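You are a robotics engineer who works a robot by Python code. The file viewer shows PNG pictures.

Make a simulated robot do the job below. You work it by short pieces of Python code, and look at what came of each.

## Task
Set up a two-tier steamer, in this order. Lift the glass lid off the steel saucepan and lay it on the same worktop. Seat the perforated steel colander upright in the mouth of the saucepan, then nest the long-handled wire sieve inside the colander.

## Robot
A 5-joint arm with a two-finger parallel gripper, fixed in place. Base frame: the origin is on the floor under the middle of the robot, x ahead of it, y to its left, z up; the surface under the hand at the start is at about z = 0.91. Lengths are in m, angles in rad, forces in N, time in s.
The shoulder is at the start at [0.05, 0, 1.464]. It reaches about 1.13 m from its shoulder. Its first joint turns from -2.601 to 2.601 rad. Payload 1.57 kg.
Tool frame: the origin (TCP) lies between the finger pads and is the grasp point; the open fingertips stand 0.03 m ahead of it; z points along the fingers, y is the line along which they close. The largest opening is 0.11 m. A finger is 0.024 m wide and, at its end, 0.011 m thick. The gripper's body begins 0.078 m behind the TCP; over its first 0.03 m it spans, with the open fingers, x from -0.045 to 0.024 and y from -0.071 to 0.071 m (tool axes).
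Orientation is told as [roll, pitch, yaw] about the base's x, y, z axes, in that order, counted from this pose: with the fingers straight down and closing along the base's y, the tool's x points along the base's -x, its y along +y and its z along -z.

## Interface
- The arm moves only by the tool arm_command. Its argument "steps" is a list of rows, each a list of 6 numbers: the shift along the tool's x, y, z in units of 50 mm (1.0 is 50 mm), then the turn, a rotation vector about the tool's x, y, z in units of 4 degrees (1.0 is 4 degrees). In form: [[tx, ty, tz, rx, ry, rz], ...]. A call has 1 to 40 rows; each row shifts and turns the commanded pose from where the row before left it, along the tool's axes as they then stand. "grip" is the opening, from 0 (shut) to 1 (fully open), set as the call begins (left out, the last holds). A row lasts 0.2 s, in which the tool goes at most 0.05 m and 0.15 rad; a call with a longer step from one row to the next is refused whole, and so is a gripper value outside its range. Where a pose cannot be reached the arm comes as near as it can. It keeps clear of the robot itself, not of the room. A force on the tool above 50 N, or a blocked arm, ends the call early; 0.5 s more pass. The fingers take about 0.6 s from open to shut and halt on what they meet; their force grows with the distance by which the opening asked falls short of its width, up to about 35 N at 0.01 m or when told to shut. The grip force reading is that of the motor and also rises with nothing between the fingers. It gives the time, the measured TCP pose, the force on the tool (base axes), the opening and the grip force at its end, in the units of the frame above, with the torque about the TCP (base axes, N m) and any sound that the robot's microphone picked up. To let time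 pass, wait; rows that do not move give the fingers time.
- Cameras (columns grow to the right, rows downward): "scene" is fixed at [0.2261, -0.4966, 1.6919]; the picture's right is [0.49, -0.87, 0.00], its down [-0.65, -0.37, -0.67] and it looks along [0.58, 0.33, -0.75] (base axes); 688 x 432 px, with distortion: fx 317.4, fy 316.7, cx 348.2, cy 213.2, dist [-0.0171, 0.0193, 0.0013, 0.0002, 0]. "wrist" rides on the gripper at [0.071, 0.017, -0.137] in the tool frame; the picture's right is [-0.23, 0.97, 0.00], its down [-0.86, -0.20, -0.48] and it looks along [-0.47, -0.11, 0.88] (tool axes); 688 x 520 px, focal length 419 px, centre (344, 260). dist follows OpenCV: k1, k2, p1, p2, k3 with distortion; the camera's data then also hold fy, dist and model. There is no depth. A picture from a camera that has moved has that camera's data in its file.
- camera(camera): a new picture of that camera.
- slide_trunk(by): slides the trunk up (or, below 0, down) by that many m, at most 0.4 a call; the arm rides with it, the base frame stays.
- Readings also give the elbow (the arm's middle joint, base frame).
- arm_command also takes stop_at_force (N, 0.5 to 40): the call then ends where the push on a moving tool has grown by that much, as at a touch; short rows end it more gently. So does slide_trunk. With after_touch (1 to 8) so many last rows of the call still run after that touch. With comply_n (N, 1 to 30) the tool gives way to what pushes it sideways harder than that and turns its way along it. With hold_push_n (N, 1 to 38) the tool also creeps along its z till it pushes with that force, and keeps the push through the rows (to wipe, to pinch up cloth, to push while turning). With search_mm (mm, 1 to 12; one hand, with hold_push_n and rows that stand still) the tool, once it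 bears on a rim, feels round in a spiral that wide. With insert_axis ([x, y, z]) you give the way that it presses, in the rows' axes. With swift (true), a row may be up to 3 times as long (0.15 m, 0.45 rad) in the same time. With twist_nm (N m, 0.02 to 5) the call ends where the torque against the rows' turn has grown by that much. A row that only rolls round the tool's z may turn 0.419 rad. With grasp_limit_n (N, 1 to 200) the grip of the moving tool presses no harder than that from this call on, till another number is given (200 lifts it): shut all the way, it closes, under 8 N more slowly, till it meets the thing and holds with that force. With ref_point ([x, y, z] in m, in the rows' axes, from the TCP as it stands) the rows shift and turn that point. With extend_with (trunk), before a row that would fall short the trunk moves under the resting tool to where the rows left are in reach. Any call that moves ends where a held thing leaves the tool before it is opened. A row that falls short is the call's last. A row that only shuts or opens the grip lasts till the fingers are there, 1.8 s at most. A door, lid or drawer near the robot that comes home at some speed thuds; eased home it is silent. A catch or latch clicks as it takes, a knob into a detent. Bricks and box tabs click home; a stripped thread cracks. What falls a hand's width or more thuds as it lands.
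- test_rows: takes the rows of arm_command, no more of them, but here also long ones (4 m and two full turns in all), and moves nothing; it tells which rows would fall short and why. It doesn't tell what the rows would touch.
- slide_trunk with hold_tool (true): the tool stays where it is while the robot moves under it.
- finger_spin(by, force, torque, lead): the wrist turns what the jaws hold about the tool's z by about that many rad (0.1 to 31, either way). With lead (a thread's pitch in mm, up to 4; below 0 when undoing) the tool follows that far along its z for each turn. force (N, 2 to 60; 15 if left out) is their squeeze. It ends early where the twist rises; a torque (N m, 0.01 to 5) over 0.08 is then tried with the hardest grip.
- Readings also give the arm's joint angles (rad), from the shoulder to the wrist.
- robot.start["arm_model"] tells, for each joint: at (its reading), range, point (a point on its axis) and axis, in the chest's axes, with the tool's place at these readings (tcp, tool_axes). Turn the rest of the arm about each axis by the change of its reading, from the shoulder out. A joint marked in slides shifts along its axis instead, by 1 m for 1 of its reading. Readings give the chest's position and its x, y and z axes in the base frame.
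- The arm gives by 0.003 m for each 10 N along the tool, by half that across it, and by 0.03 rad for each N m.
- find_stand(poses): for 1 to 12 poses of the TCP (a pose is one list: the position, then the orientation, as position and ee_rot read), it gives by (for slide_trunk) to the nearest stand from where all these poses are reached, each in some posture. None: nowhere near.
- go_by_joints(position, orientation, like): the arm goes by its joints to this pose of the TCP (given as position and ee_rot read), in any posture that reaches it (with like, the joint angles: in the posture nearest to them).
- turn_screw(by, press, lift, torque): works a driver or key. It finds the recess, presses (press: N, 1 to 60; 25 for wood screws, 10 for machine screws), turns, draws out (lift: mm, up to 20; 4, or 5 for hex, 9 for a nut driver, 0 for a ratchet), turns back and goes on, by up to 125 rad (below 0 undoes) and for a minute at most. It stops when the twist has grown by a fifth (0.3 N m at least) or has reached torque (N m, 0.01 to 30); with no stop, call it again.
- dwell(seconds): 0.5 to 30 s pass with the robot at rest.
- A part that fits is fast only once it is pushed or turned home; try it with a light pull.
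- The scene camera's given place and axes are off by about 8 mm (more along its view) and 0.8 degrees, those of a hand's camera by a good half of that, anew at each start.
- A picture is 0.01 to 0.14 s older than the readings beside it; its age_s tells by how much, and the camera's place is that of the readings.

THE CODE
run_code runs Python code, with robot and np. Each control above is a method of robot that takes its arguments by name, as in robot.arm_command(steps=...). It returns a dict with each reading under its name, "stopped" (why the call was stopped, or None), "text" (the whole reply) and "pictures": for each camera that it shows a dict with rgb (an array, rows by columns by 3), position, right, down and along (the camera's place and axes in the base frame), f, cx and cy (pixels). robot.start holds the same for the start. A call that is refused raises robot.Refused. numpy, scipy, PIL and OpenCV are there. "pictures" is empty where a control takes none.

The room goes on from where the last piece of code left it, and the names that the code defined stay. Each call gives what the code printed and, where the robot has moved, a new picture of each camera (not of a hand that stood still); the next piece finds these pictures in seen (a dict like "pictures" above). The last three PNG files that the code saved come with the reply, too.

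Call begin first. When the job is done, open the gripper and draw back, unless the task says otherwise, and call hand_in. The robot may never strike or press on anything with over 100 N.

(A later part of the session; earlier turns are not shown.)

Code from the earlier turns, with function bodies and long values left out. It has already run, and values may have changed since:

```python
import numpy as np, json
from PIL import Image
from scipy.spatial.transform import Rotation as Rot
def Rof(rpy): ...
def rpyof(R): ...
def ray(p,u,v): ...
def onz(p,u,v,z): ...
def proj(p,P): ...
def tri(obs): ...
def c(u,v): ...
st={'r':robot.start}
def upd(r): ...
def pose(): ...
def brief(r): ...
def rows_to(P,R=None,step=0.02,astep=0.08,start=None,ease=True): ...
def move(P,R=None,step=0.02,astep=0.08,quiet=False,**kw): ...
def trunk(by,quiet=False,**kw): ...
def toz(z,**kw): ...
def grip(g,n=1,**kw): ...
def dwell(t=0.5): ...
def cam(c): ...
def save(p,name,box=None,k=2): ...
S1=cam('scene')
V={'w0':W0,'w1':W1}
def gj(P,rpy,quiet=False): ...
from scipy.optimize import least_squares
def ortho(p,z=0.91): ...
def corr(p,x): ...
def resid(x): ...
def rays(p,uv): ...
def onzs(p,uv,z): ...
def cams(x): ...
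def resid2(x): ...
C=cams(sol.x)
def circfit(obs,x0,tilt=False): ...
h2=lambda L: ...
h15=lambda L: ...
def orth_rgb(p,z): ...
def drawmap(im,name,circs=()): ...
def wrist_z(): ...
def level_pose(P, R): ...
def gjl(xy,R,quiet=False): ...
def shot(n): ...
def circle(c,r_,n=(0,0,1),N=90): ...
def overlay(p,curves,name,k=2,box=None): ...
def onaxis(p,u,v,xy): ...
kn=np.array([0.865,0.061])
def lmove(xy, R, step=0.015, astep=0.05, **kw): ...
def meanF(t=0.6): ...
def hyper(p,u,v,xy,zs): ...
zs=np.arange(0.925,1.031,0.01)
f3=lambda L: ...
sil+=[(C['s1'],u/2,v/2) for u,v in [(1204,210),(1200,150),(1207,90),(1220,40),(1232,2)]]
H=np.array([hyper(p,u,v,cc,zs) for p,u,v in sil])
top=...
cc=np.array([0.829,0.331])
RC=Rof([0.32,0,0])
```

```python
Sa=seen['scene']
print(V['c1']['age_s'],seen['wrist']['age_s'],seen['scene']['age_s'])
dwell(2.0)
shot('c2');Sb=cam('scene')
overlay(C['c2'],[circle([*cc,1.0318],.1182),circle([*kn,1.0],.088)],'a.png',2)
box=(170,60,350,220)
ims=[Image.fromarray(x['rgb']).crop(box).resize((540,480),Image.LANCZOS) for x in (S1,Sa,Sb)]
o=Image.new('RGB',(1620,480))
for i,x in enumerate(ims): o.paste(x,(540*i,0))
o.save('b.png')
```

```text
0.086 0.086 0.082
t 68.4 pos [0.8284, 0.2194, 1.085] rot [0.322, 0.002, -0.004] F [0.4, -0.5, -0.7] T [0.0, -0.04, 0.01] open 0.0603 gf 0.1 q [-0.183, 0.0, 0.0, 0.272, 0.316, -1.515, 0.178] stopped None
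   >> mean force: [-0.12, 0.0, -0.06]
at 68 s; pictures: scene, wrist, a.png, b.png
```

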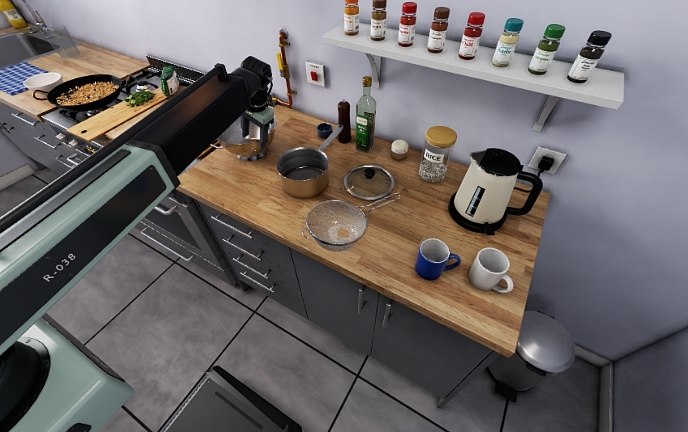

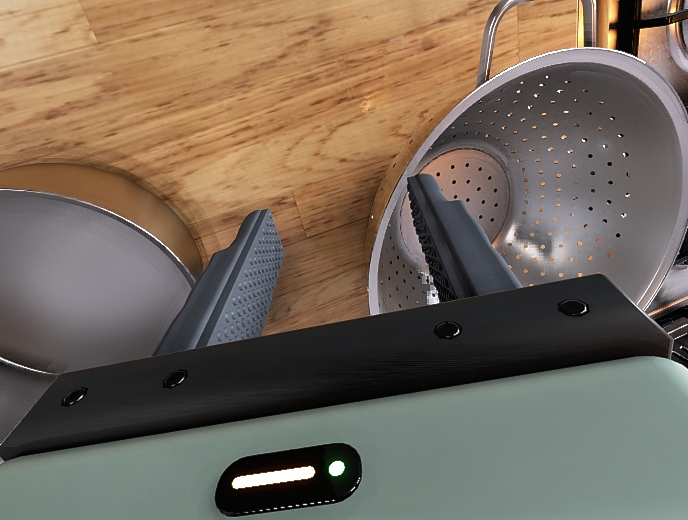

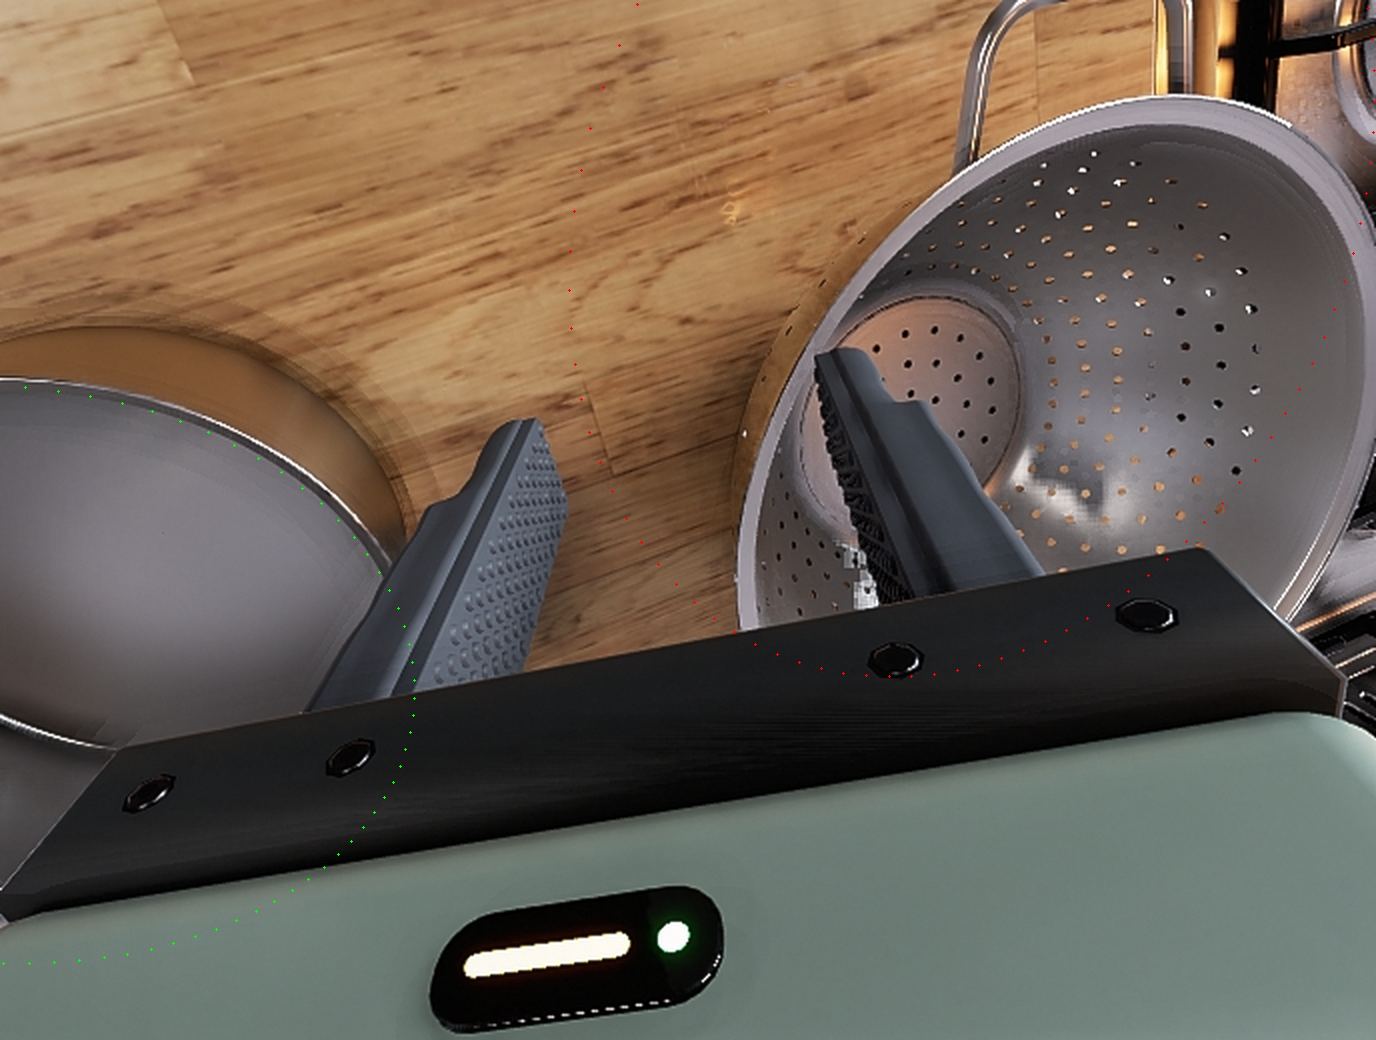

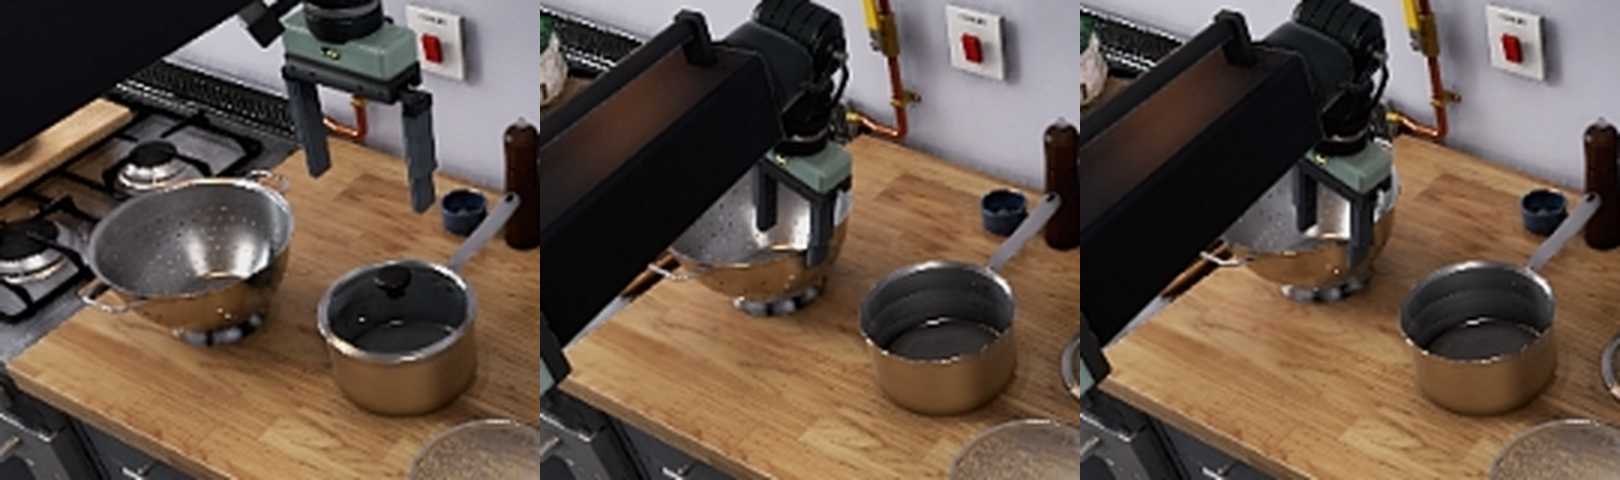

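```python
toz(1.225)
gjl([0.86,0.33],Rof([0,0,0]));grip(1.0);shot('c3')
dwell(2.0);shot('c3b')
print('diff',np.abs(V['c3']['rgb'].astype(float)-V['c3b']['rgb']).mean())
gjl([0.78,0.43],Rof([0,0,0]));shot('c4')
save(C['c3b'],'a.png');save(C['c4'],'b.png')
```

```text
t 70.4 pos [0.8284, 0.2196, 1.2259] rot [0.322, 0.002, -0.004] F [0.3, 0.4, 0.3] T [-0.01, 0.02, 0.0] open 0.0603 gf 0.2 q [-0.183, 0.0, 0.0, 0.272, 0.316, -1.515, 0.178] stopped None
t 71.6 pos [0.8593, 0.3303, 1.2147] rot [-0.006, 0.002, 0.0] F [0.1, 0.4, 0.5] T [-0.01, 0.0, 0.01] open 0.0603 gf 0.1 q [-0.387, 0.0, 0.0, 0.356, -0.003, -1.574, 0.389] stopped None
t 72.5 pos [0.8592, 0.3304, 1.2145] rot [-0.004, 0.002, 0.0] F [0.2, -0.1, -0.1] T [-0.04, 0.01, 0.0] open 0.11 gf 0.2 q [-0.387, 0.0, 0.0, 0.356, -0.003, -1.573, 0.387] stopped None
   >> mean force: [-0.02, -0.06, -0.09]
   >> joints allow a turn about the tool's z of: [2.618, -3.316]
t 74.5 pos [0.8592, 0.3303, 1.2145] rot [-0.004, 0.002, 0.0] F [0.7, 0.4, 0.4] T [0.02, -0.02, 0.01] open 0.11 gf 0.0 q [-0.387, 0.0, 0.0, 0.356, -0.003, -1.573, 0.387] stopped None
   >> mean force: [-0.22, 0.01, 0.11]
diff 3.7227051654740606
t 75.5 pos [0.7798, 0.4307, 1.2134] rot [-0.004, -0.003, -0.003] F [0.2, 0.6, 0.4] T [0.01, -0.02, 0.03] open 0.11 gf 0.0 q [-0.532, 0.0, 0.0, 0.326, -0.003, -1.571, 0.534] stopped None
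at 76 s; pictures: scene, wrist, a.png, b.png
```

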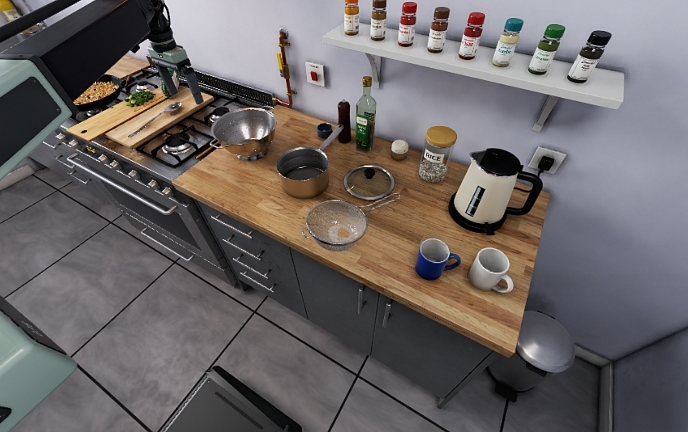

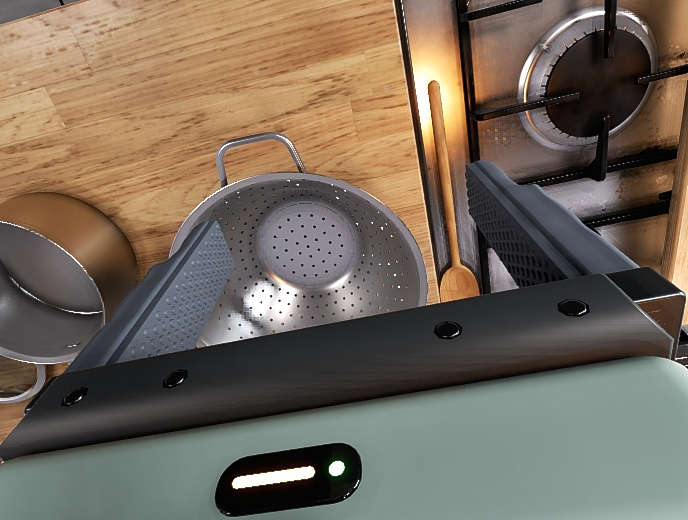

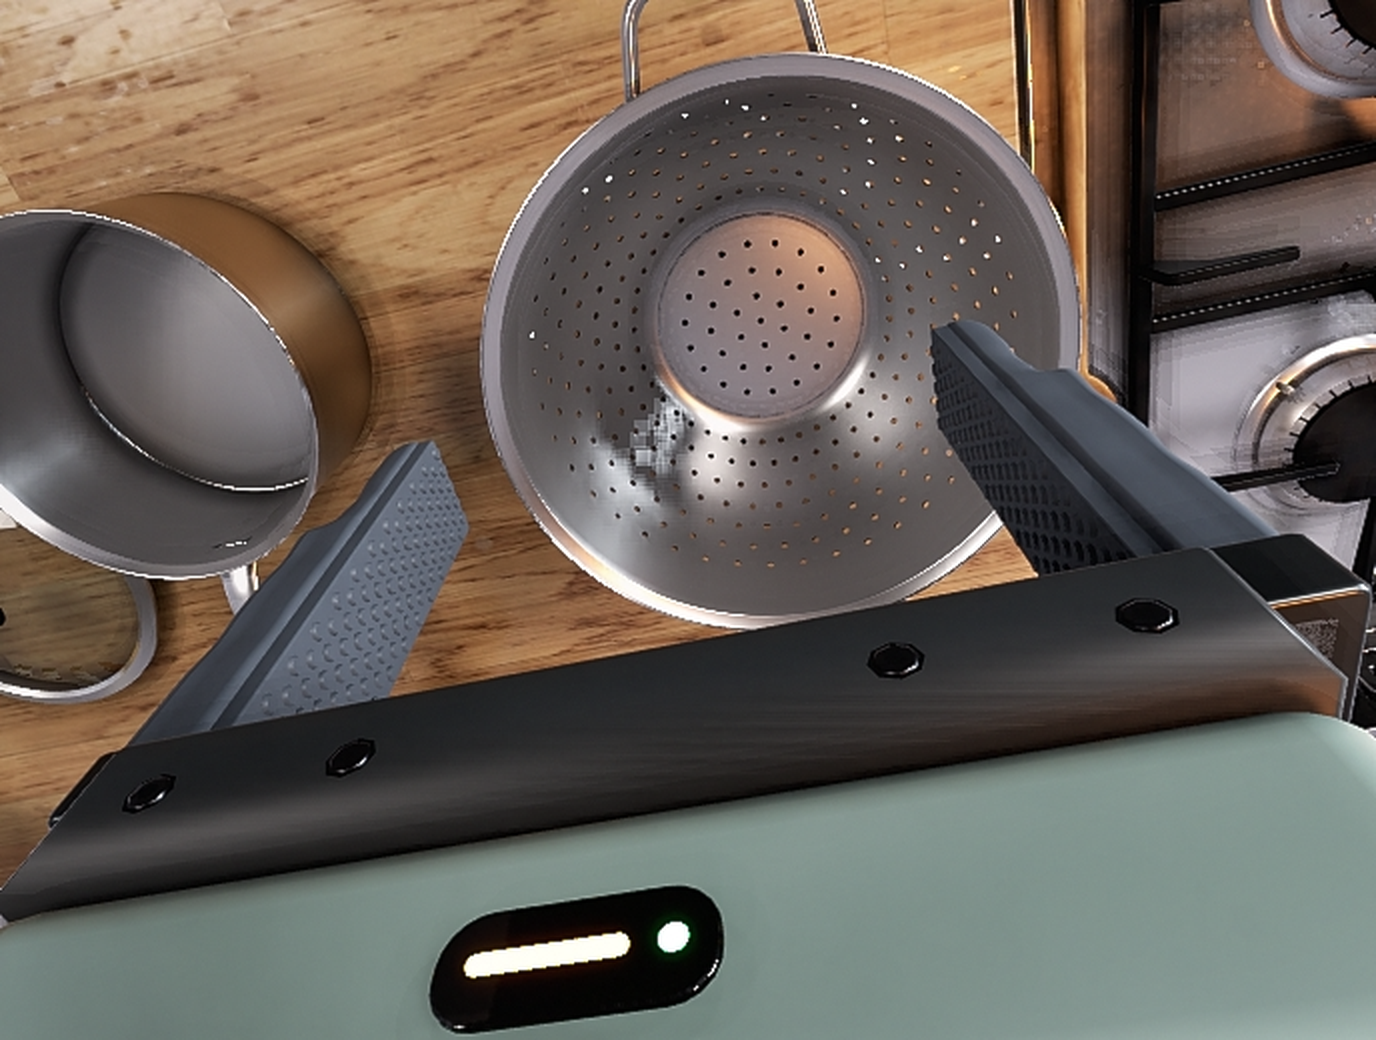

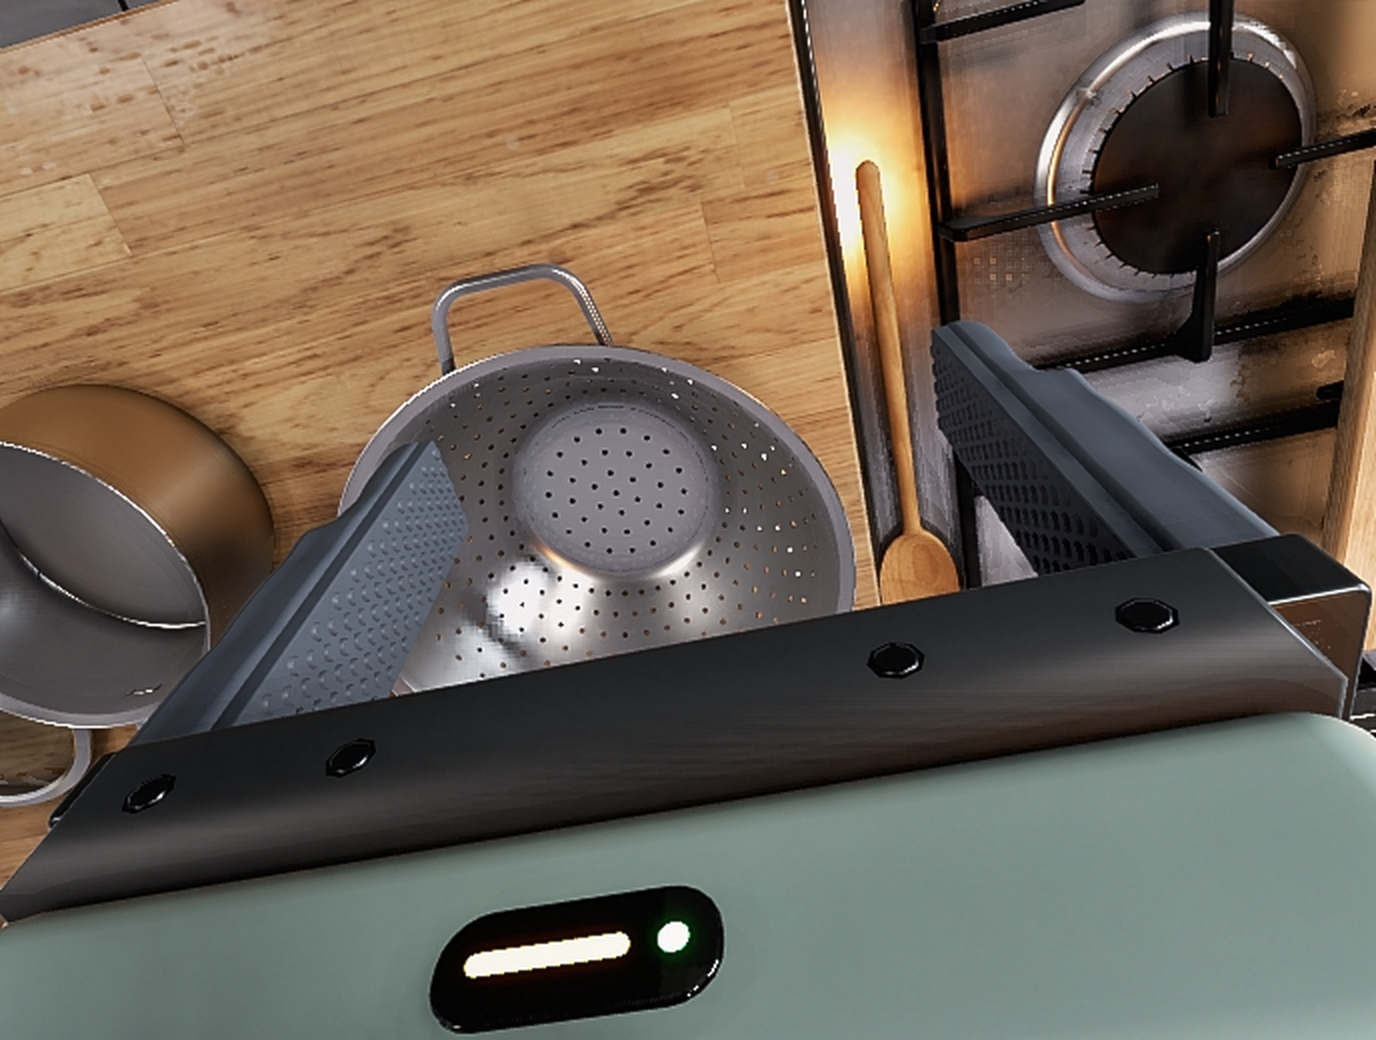

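```python
x,e=circfit([(C['c3b'],h2([(480,350),(780,53),(1082,310),(730,628),(560,555),(590,122),(980,548)])),(C['c4'],h2([(570,343),(856,560),(345,490),(760,402)])),(C['c2'],h2([(737,590),(1180,95),(880,243),(1300,605)]))],[0.9,0.36,1.03,0.118])
print(x,e)
cc=x[:2].copy()
gjl([cc[0],cc[1]-0.1114],RC)
grip(0.55)
toz(1.085)
shot('c5')
overlay(C['c5'],[circle([*cc,1.0318],.1182)],'a.png',2)
```

```text
[0.9106 0.355  1.0285 0.1199] 0.0010433527953146067
t 77.0 pos [0.9105, 0.2442, 1.2257] rot [0.324, 0.001, 0.002] F [0.4, 0.1, -0.3] T [-0.03, 0.0, -0.03] open 0.11 gf 0.0 q [-0.192, 0.0, 0.0, 0.358, 0.318, -1.511, 0.182] stopped None
t 79.2 pos [0.9105, 0.2442, 1.226] rot [0.32, 0.001, 0.002] F [-0.8, 0.1, -0.6] T [-0.01, 0.0, 0.02] open 0.0616 gf 0.0 q [-0.194, 0.0, 0.0, 0.358, 0.314, -1.513, 0.183] stopped None
   >> mean force: [0.0, -0.1, -0.03]
   >> joints allow a turn about the tool's z of: [2.793, -3.142]
t 81.3 pos [0.911, 0.2441, 1.0853] rot [0.322, 0.0, 0.002] F [-0.4, -0.1, 0.0] T [-0.01, 0.0, -0.01] open 0.0607 gf 0.1 q [-0.194, 0.0, 0.0, 0.358, 0.316, -1.511, 0.182] stopped None
at 81 s; pictures: scene, wrist, a.png
```

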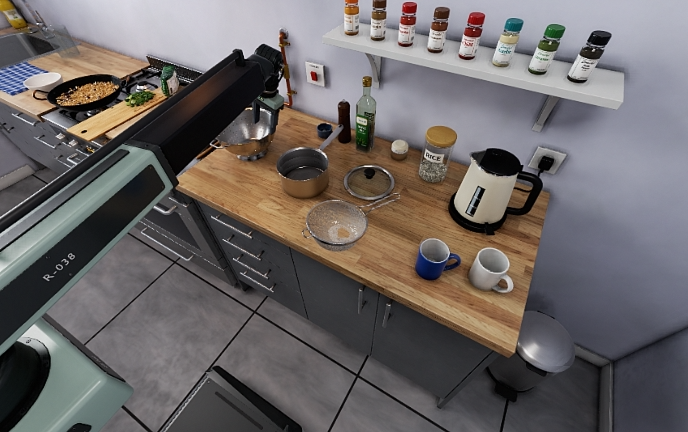

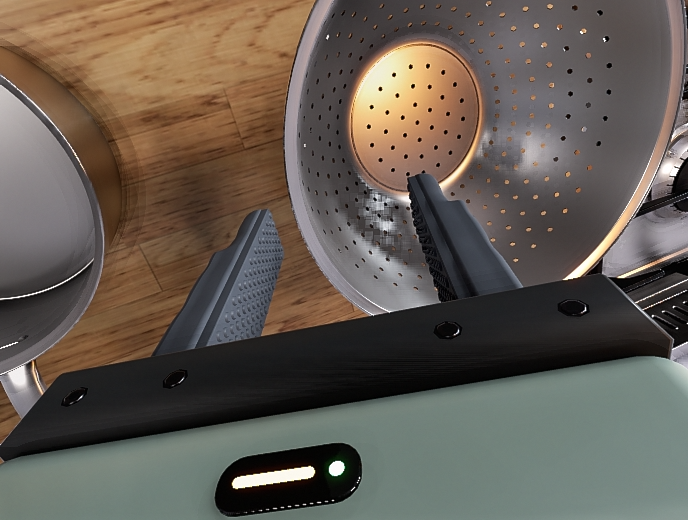

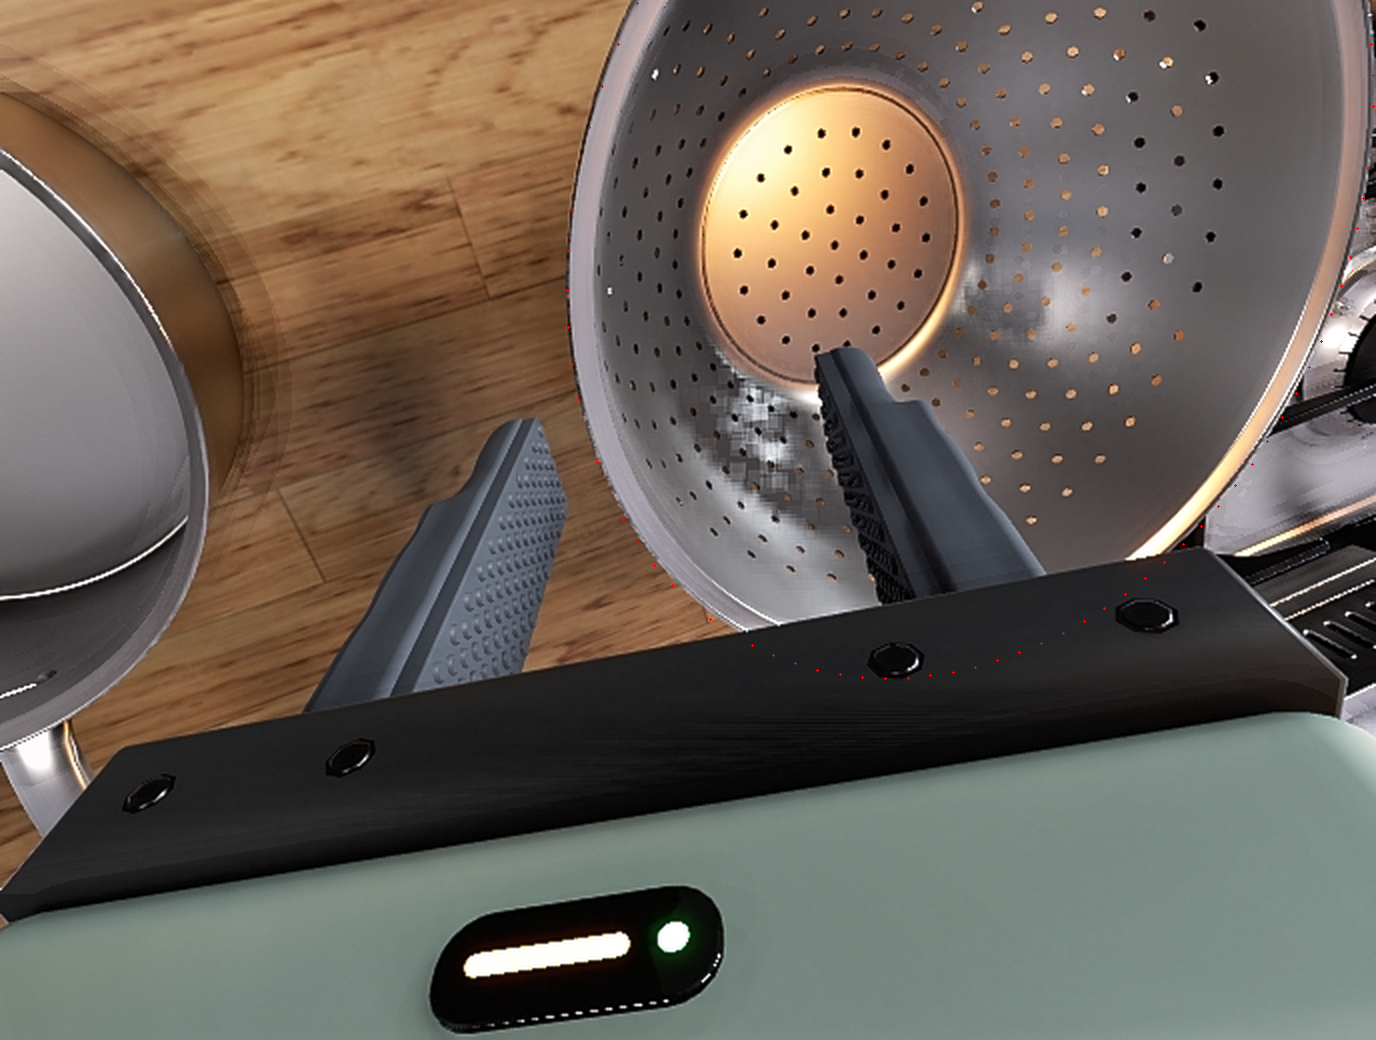

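```python
print(circfit([(C['c5'],h2([(566,280),(625,2),(612,490),(735,630),(1160,555),(1300,365),(1370,140)])),(C['c3b'],h2([(480,350),(780,53),(1082,310),(730,628),(560,555),(590,122),(980,548)]))],[0.9,0.36,1.03,0.118]))
toz(1.0205,stop_at_force=3)
shot('c6')
overlay(C['c6'],[circle([*cc,1.0305],.1186)],'a.png',2)
```

```text
(array([0.9089, 0.3546, 1.0309, 0.1185]), np.float64(0.0012870713299252))
t 85.8 pos [0.9111, 0.2442, 1.021] rot [0.322, 0.0, 0.002] F [-0.1, 0.3, -0.4] T [0.01, -0.01, 0.01] open 0.0607 gf 0.0 q [-0.194, 0.0, 0.0, 0.358, 0.316, -1.511, 0.182] stopped None
at 86 s; pictures: scene, wrist, a.png
```

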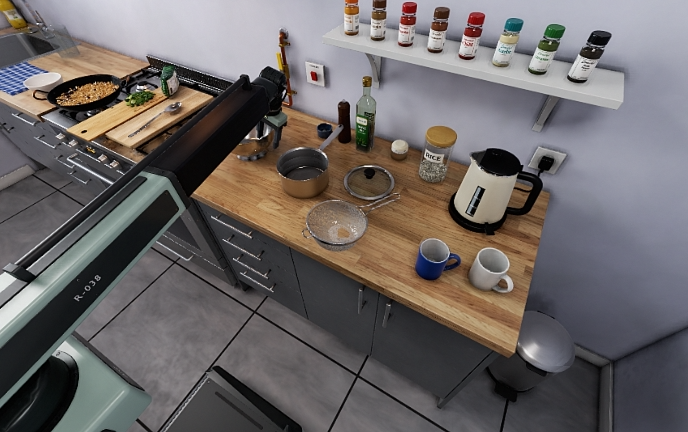

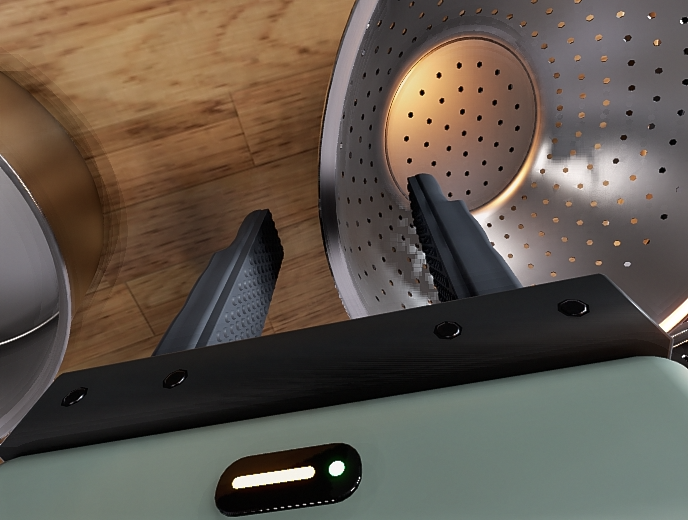

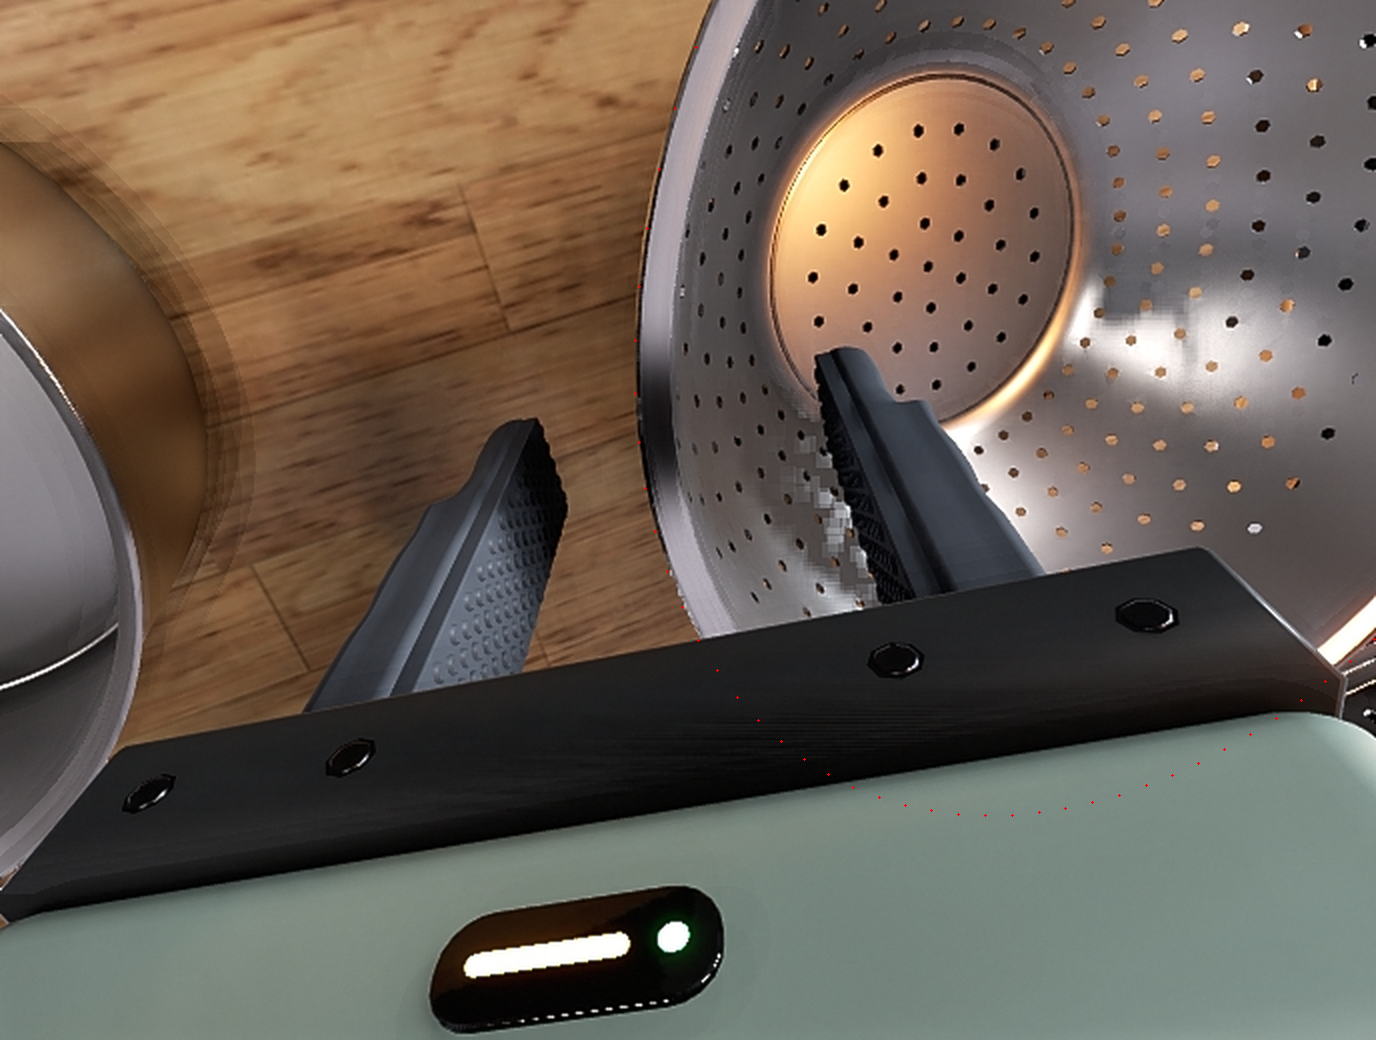

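```python
cc=np.array([0.9095,0.3548])
grip(0.22,n=2)
grip(0.0,n=2,grasp_limit_n=10)
dwell(0.5)
shot('c7')
```

```text
t 87.4 pos [0.9112, 0.2435, 1.0193] rot [0.322, 0.001, 0.002] F [-0.3, 0.6, -0.2] T [-0.02, 0.02, -0.02] open 0.0252 gf 0.0 q [-0.194, 0.0, 0.0, 0.358, 0.316, -1.511, 0.182] stopped None
   >> mean force: [-0.32, -0.04, 0.1]
   >> joints allow a turn about the tool's z of: [2.793, -3.142]
t 89.4 pos [0.9107, 0.2435, 1.0212] rot [0.318, 0.003, 0.002] F [0.2, 0.4, 2.9] T [-0.04, 0.12, -0.01] open 0.0068 gf 27.2 q [-0.194, 0.0, 0.0, 0.36, 0.314, -1.517, 0.185] stopped None
   >> mean force: [-0.08, 0.08, 0.88]
   >> joints allow a turn about the tool's z of: [2.793, -3.142]
t 90.0 pos [0.9107, 0.2435, 1.0211] rot [0.318, 0.003, 0.002] F [0.3, -0.5, 2.4] T [-0.07, 0.13, -0.02] open 0.0068 gf 26.9 q [-0.194, 0.0, 0.0, 0.36, 0.314, -1.517, 0.185] stopped None
   >> mean force: [0.21, -0.12, 2.89]
at 90 s; pictures: scene, wrist
```

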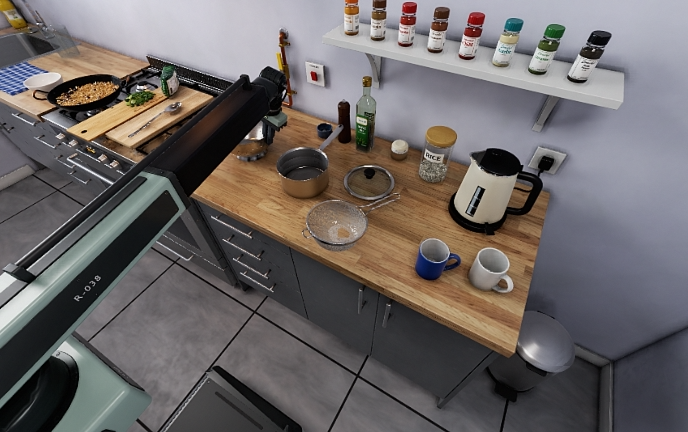

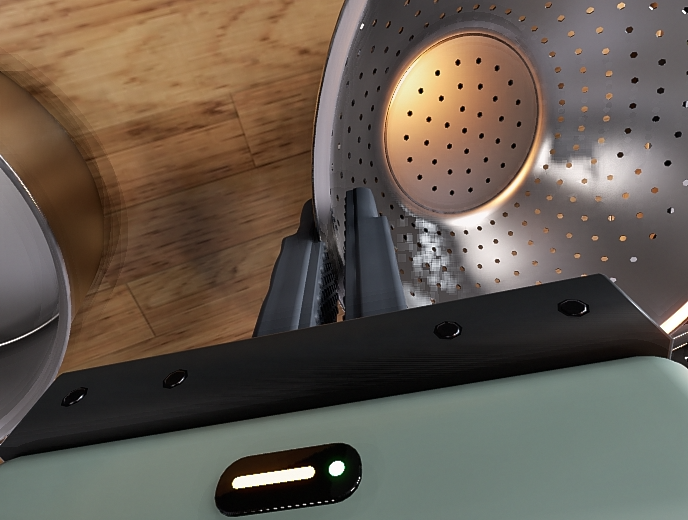

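```python
grip(0.0,n=2,grasp_limit_n=200)
trunk(0.02,stop_at_force=20)
dwell(1.0)
shot('c8')
save(C['c8'],'a.png')
```

```text
t 90.4 pos [0.9106, 0.2435, 1.0211] rot [0.318, 0.003, 0.002] F [0.4, 0.5, 2.8] T [-0.06, 0.11, 0.01] open 0.0068 gf 27.0 q [-0.194, 0.0, 0.0, 0.36, 0.314, -1.517, 0.185] stopped None
   >> mean force: [0.21, 0.01, 2.51]
   >> joints allow a turn about the tool's z of: [2.793, -3.142]
t 92.3 pos [0.911, 0.2436, 1.0392] rot [0.317, 0.002, 0.002] F [0.4, 0.2, -4.2] T [-0.41, -0.01, -0.01] open 0.0069 gf 26.9 q [-0.194, 0.0, 0.0, 0.358, 0.312, -1.513, 0.183] stopped None
t 93.3 pos [0.9111, 0.2436, 1.0391] rot [0.317, 0.002, 0.002] F [-0.5, -0.5, -3.3] T [-0.37, -0.05, -0.01] open 0.0069 gf 27.0 q [-0.194, 0.0, 0.0, 0.358, 0.312, -1.513, 0.183] stopped None
   >> mean force: [-0.27, -0.17, -3.28]
at 93 s; pictures: scene, wrist, a.png
```

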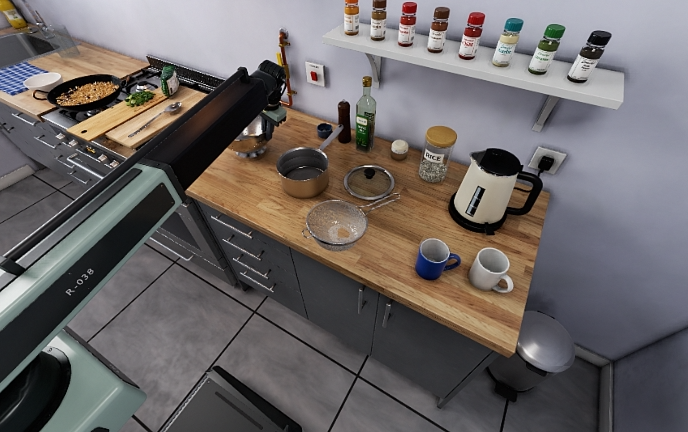

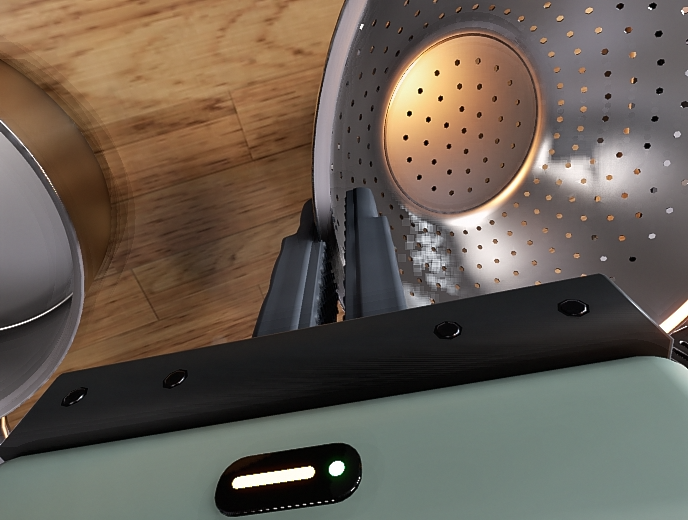

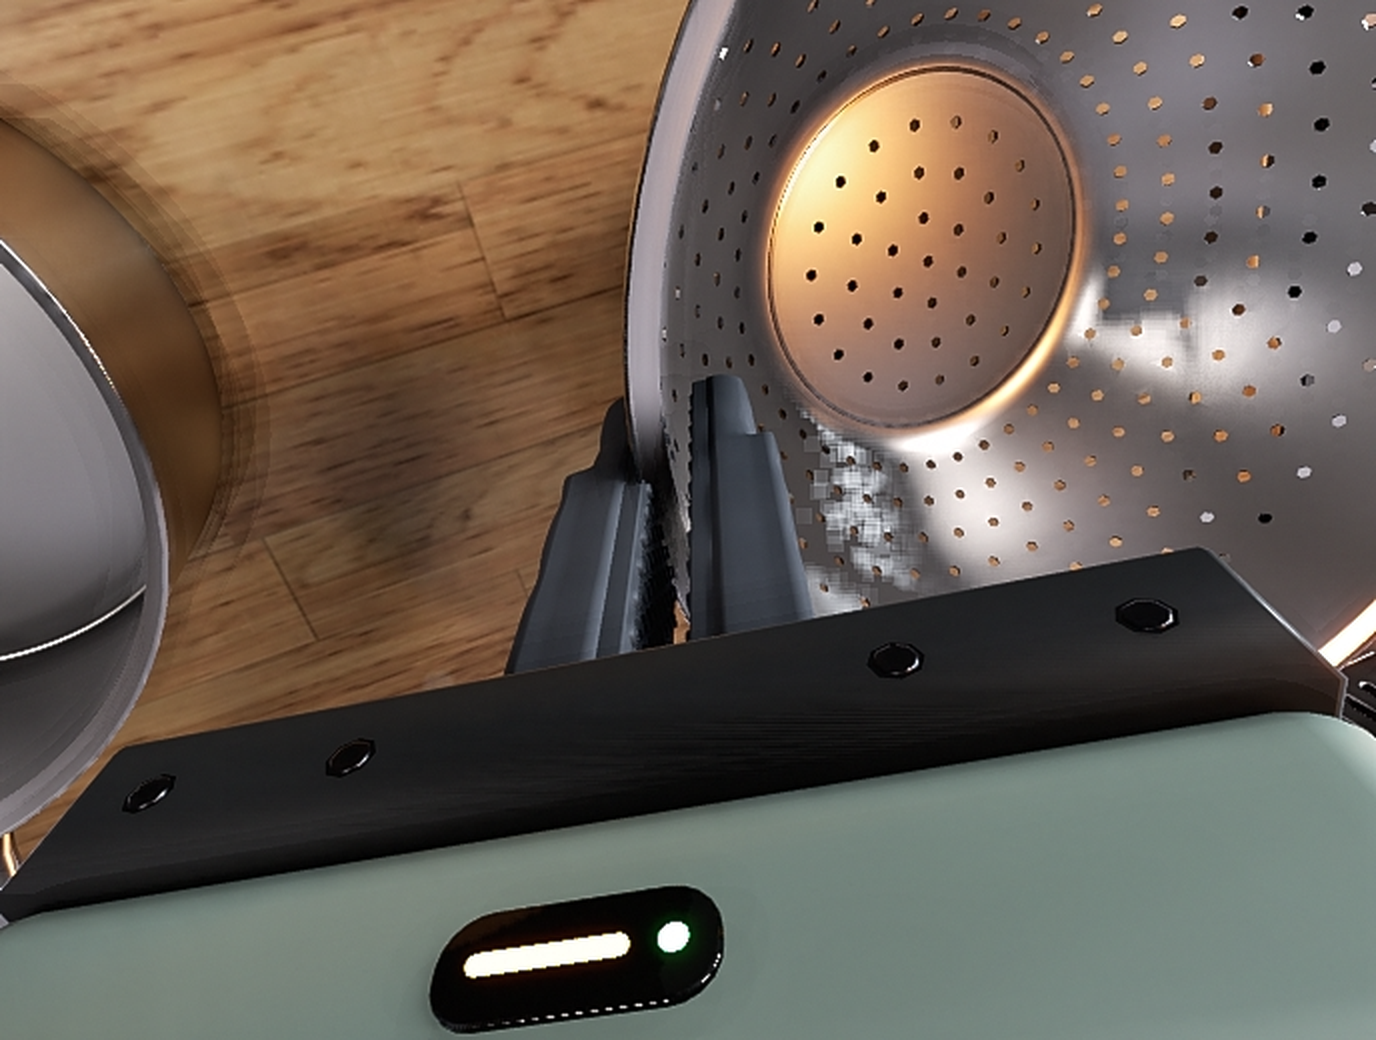

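```python
pz=np.array([0.9225,0.926,0.935,0.945,0.955,0.965,0.975,0.985,0.995,1.01,1.028]);pr=np.array([0.052,0.060,0.070,0.079,0.0855,0.091,0.097,0.1015,0.1045,0.108,0.1116])
def hit_wall(p,u,v):
    o,d=ray(p,u,v);zz=np.linspace(1.028,0.9225,1500);P=o+np.outer((zz-o[2])/d[2],d)
    g=np.linalg.norm(P[:,:2]-cc,axis=1)-np.interp(zz,pz,pr)
    ins=np.where(g<0)[0]
    return P[ins[-1]]
a6=h2([(918,131),(959,128),(1034,213),(821,230),(813,277),(928,266),(1023,299),(936,385),(844,185),(1346,284),(1325,340),(1328,433),(1255,528),(1361,225),(1263,126),(1255,76),(736,51),(1317,141)])
a8=h2([(914,125),(956,122),(1036,204),(819,227),(811,275),(928,261),(1027,292),(939,380),(840,182),(1355,269),(1334,326),(1339,421),(1264,518),(1369,209),(1267,110),(1257,60),(723,52),(1321,124)])
O_=np.array([*cc,0.95])
Pm=np.array([hit_wall(C['c6'],*uv) for uv in a6])-O_
def pnp(p,uv,x0):
    f=lambda x:(proj(p,Rot.from_rotvec(x[3:]).apply(Pm)+x[:3])-uv).ravel()
    s_=least_squares(f,x0,x_scale=0.01);return s_.x,np.std(s_.fun)
x,e=pnp(C['c8'],a8,np.r_[O_,0,0,0]);print(x,e,O_)
p,R=pose()
Rc_t=R.T@Rot.from_rotvec(x[3:]).as_matrix();pc_t=R.T@(x[:3]-p)
print('axis',R@Rc_t[:,2])
toz(1.16)
shot('c9')
overlay(C['c9'],[circle([0.8655,0.061,1.0],.088)],'a.png',2)
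```

```text
[ 0.9065  0.354   0.9672  0.0112 -0.0037  0.0226] 0.261172225692853 [0.9095 0.3548 0.95  ]
axis [-0.0035 -0.0112  0.9999]
t 95.2 pos [0.9113, 0.2437, 1.1611] rot [0.317, 0.0, 0.002] F [-0.1, -0.3, -3.0] T [-0.41, 0.0, -0.01] open 0.0069 gf 27.1 q [-0.194, 0.0, 0.0, 0.358, 0.312, -1.51, 0.182] stopped None
at 95 s; pictures: scene, wrist, a.png
```

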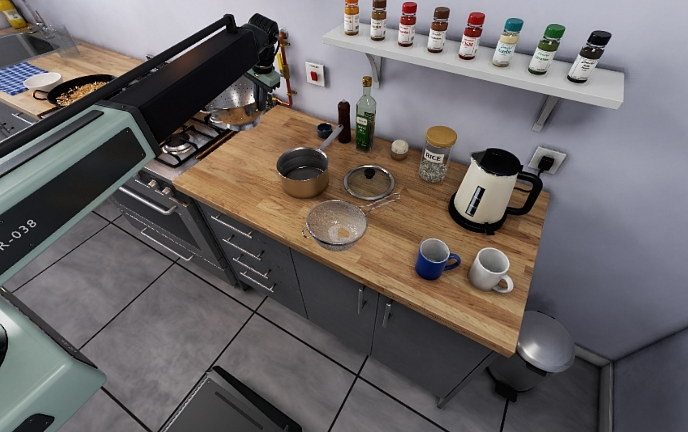

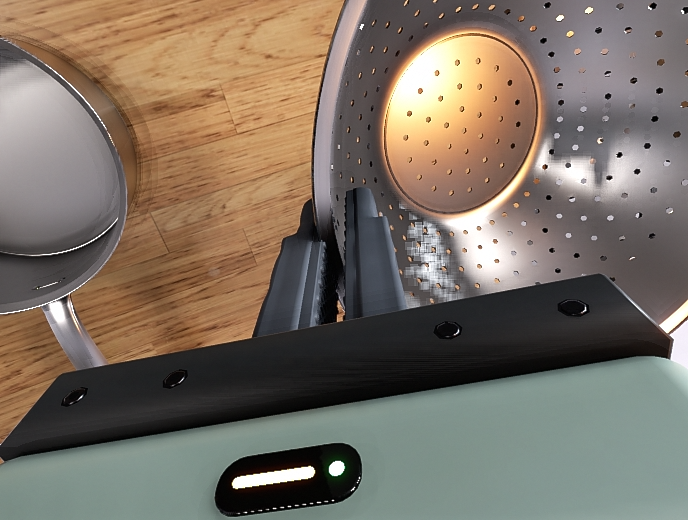

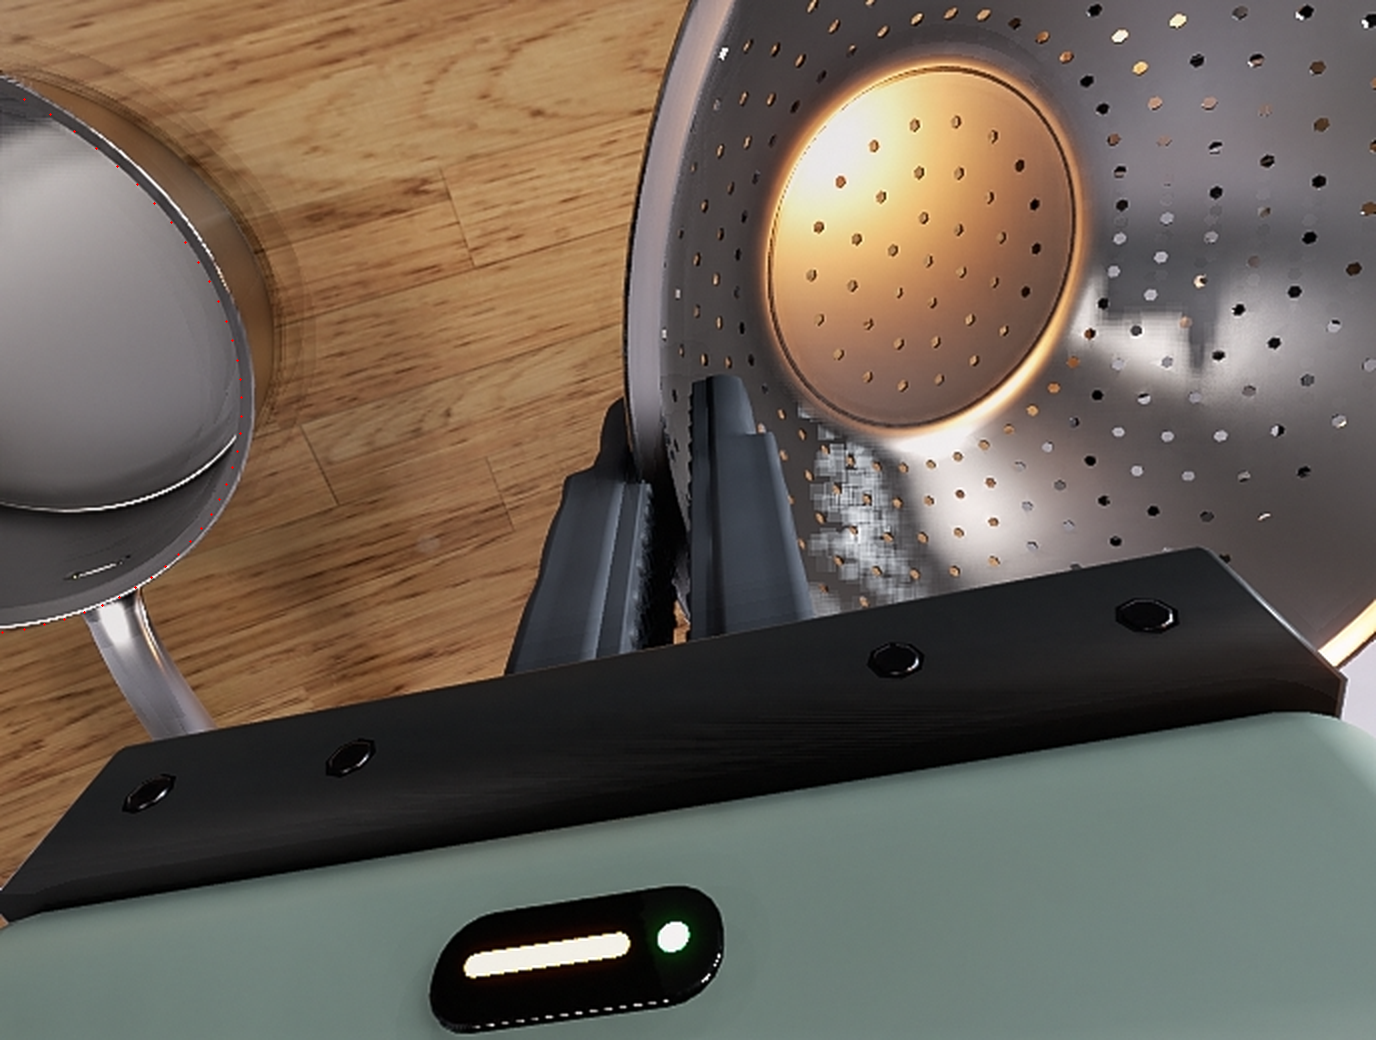

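```python
x,e=circfit([(C['p1'],h2([(720,27),(494,262),(715,485),(945,255),(560,92),(880,410)])),(C['c3b'],h2([(40,210),(320,440),(185,579),(240,295)])),(C['c9'],h2([(255,400),(20,627),(130,165),(200,543)])),(C['c5'],h2([(209,490),(5,750),(5,148),(125,665)]))],[0.865,0.061,1.0,0.088])
print(x,e);pan=x
# level orientation for the colander
p,R=pose()
ax=R@Rc_t[:,2];fix=Rot.from_rotvec(np.cross(ax,[0,0,1])).as_matrix()
RT=fix@R;print(rpyof(RT))
tgt=pan[:2]-(RT@pc_t)[:2];print(tgt,'contact z about',pan[2]-(RT@pc_t)[2])
lmove(tgt,RT)
def colpose():
    p,R=pose();return p+R@pc_t,R@Rc_t[:,2]
print(colpose())
```

```text
[0.8664 0.062  0.9951 0.0888] 0.0012118597058563948
[0.3058 0.0056 0.002 ]
[ 0.8713 -0.0476] contact z about 1.0682272428749418
t 97.9 pos [0.8914, 0.1044, 1.1599] rot [0.316, 0.004, 0.001] F [0.1, -0.1, -3.2] T [-0.38, -0.03, -0.02] open 0.0069 gf 27.1 q [-0.037, 0.0, 0.0, 0.323, 0.316, -1.564, 0.033] stopped None
   >> out of reach, approached as far as the arm can: row 11 (row 11: the arm can't take that pose from this posture; short by 0.008 m and 0.0 rad)
   >> joints allow a turn about the tool's z of: [2.967, -2.967]
(array([0.8867, 0.2147, 1.0879]), array([-0.0016, -0.0102,  0.9999]))
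at 98 s; pictures: scene, wrist
```

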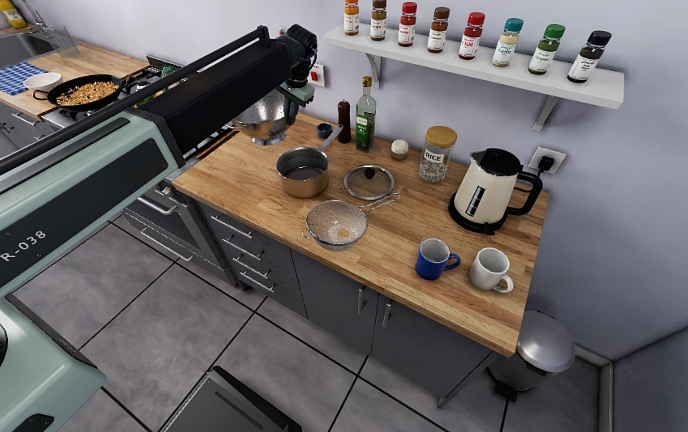

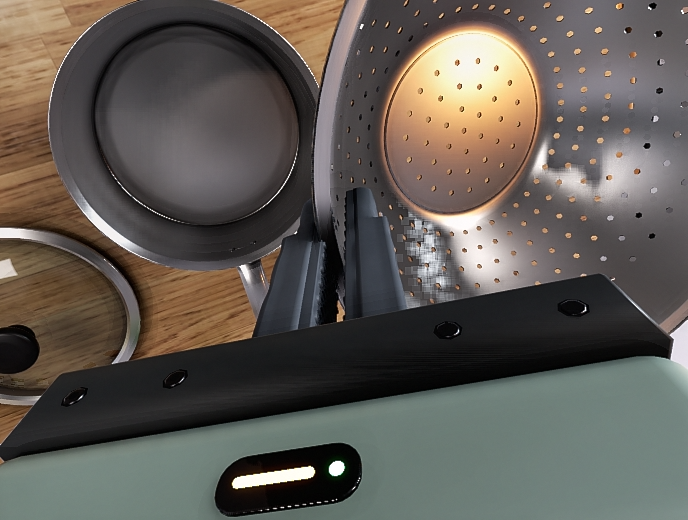

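```python
shot('c10')
x,e=circfit([(C['p1'],h2([(720,27),(494,262),(715,485),(945,255),(560,92),(880,410)])),(C['c10'],np.array([(48.5,130),(195,271),(88,2),(75,205),(120,250),(290,45),(236,2)])),(C['c3b'],h2([(40,210),(320,440),(185,579),(240,295)]))],[0.865,0.061,1.0,0.088])
print(x,e)
def lmove(xy,R,step=0.012,astep=0.05,leg=0.08,tol=0.0025):
    for it in range(14):
        p,Ra=pose();d=np.array(xy[:2])-p[:2];rv=Rot.from_matrix(Ra.T@R).as_rotvec()
        if np.linalg.norm(d)<tol and np.linalg.norm(rv)<0.012 and it>0: break
        f=min(1,leg/max(np.linalg.norm(d),1e-6),0.25/max(np.linalg.norm(rv),1e-6))
        Rn=Ra@Rot.from_rotvec(rv*f).as_matrix()
        r=move(level_pose(p[:2]+f*d,Rn),Rn,step=step,astep=astep,quiet=True)
        if r['stopped'] or 'out of reach' in r['text']: brief(r)
        if r['stopped']: break
    brief(st['r'])
pan=np.array([0.8655,0.0612,0.999,0.088])
tgt=pan[:2]-(RT@pc_t)[:2]
lmove(tgt,RT)
print(colpose())
```

```text
[0.865  0.0625 0.999  0.0884] 0.0020031093367500414
t 103.4 pos [0.8685, -0.0491, 1.1587] rot [0.311, 0.006, 0.004] F [-0.3, -0.6, -2.6] T [-0.4, -0.04, -0.02] open 0.0069 gf 27.0 q [0.147, 0.0, 0.0, 0.309, 0.307, -1.621, -0.143] stopped None
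   >> joints allow a turn about the tool's z of: [0.0, 0.0]
(array([0.8633, 0.0609, 1.0862]), array([ 0.0005, -0.0052,  1.    ]))
at 103 s; pictures: scene, wrist
```

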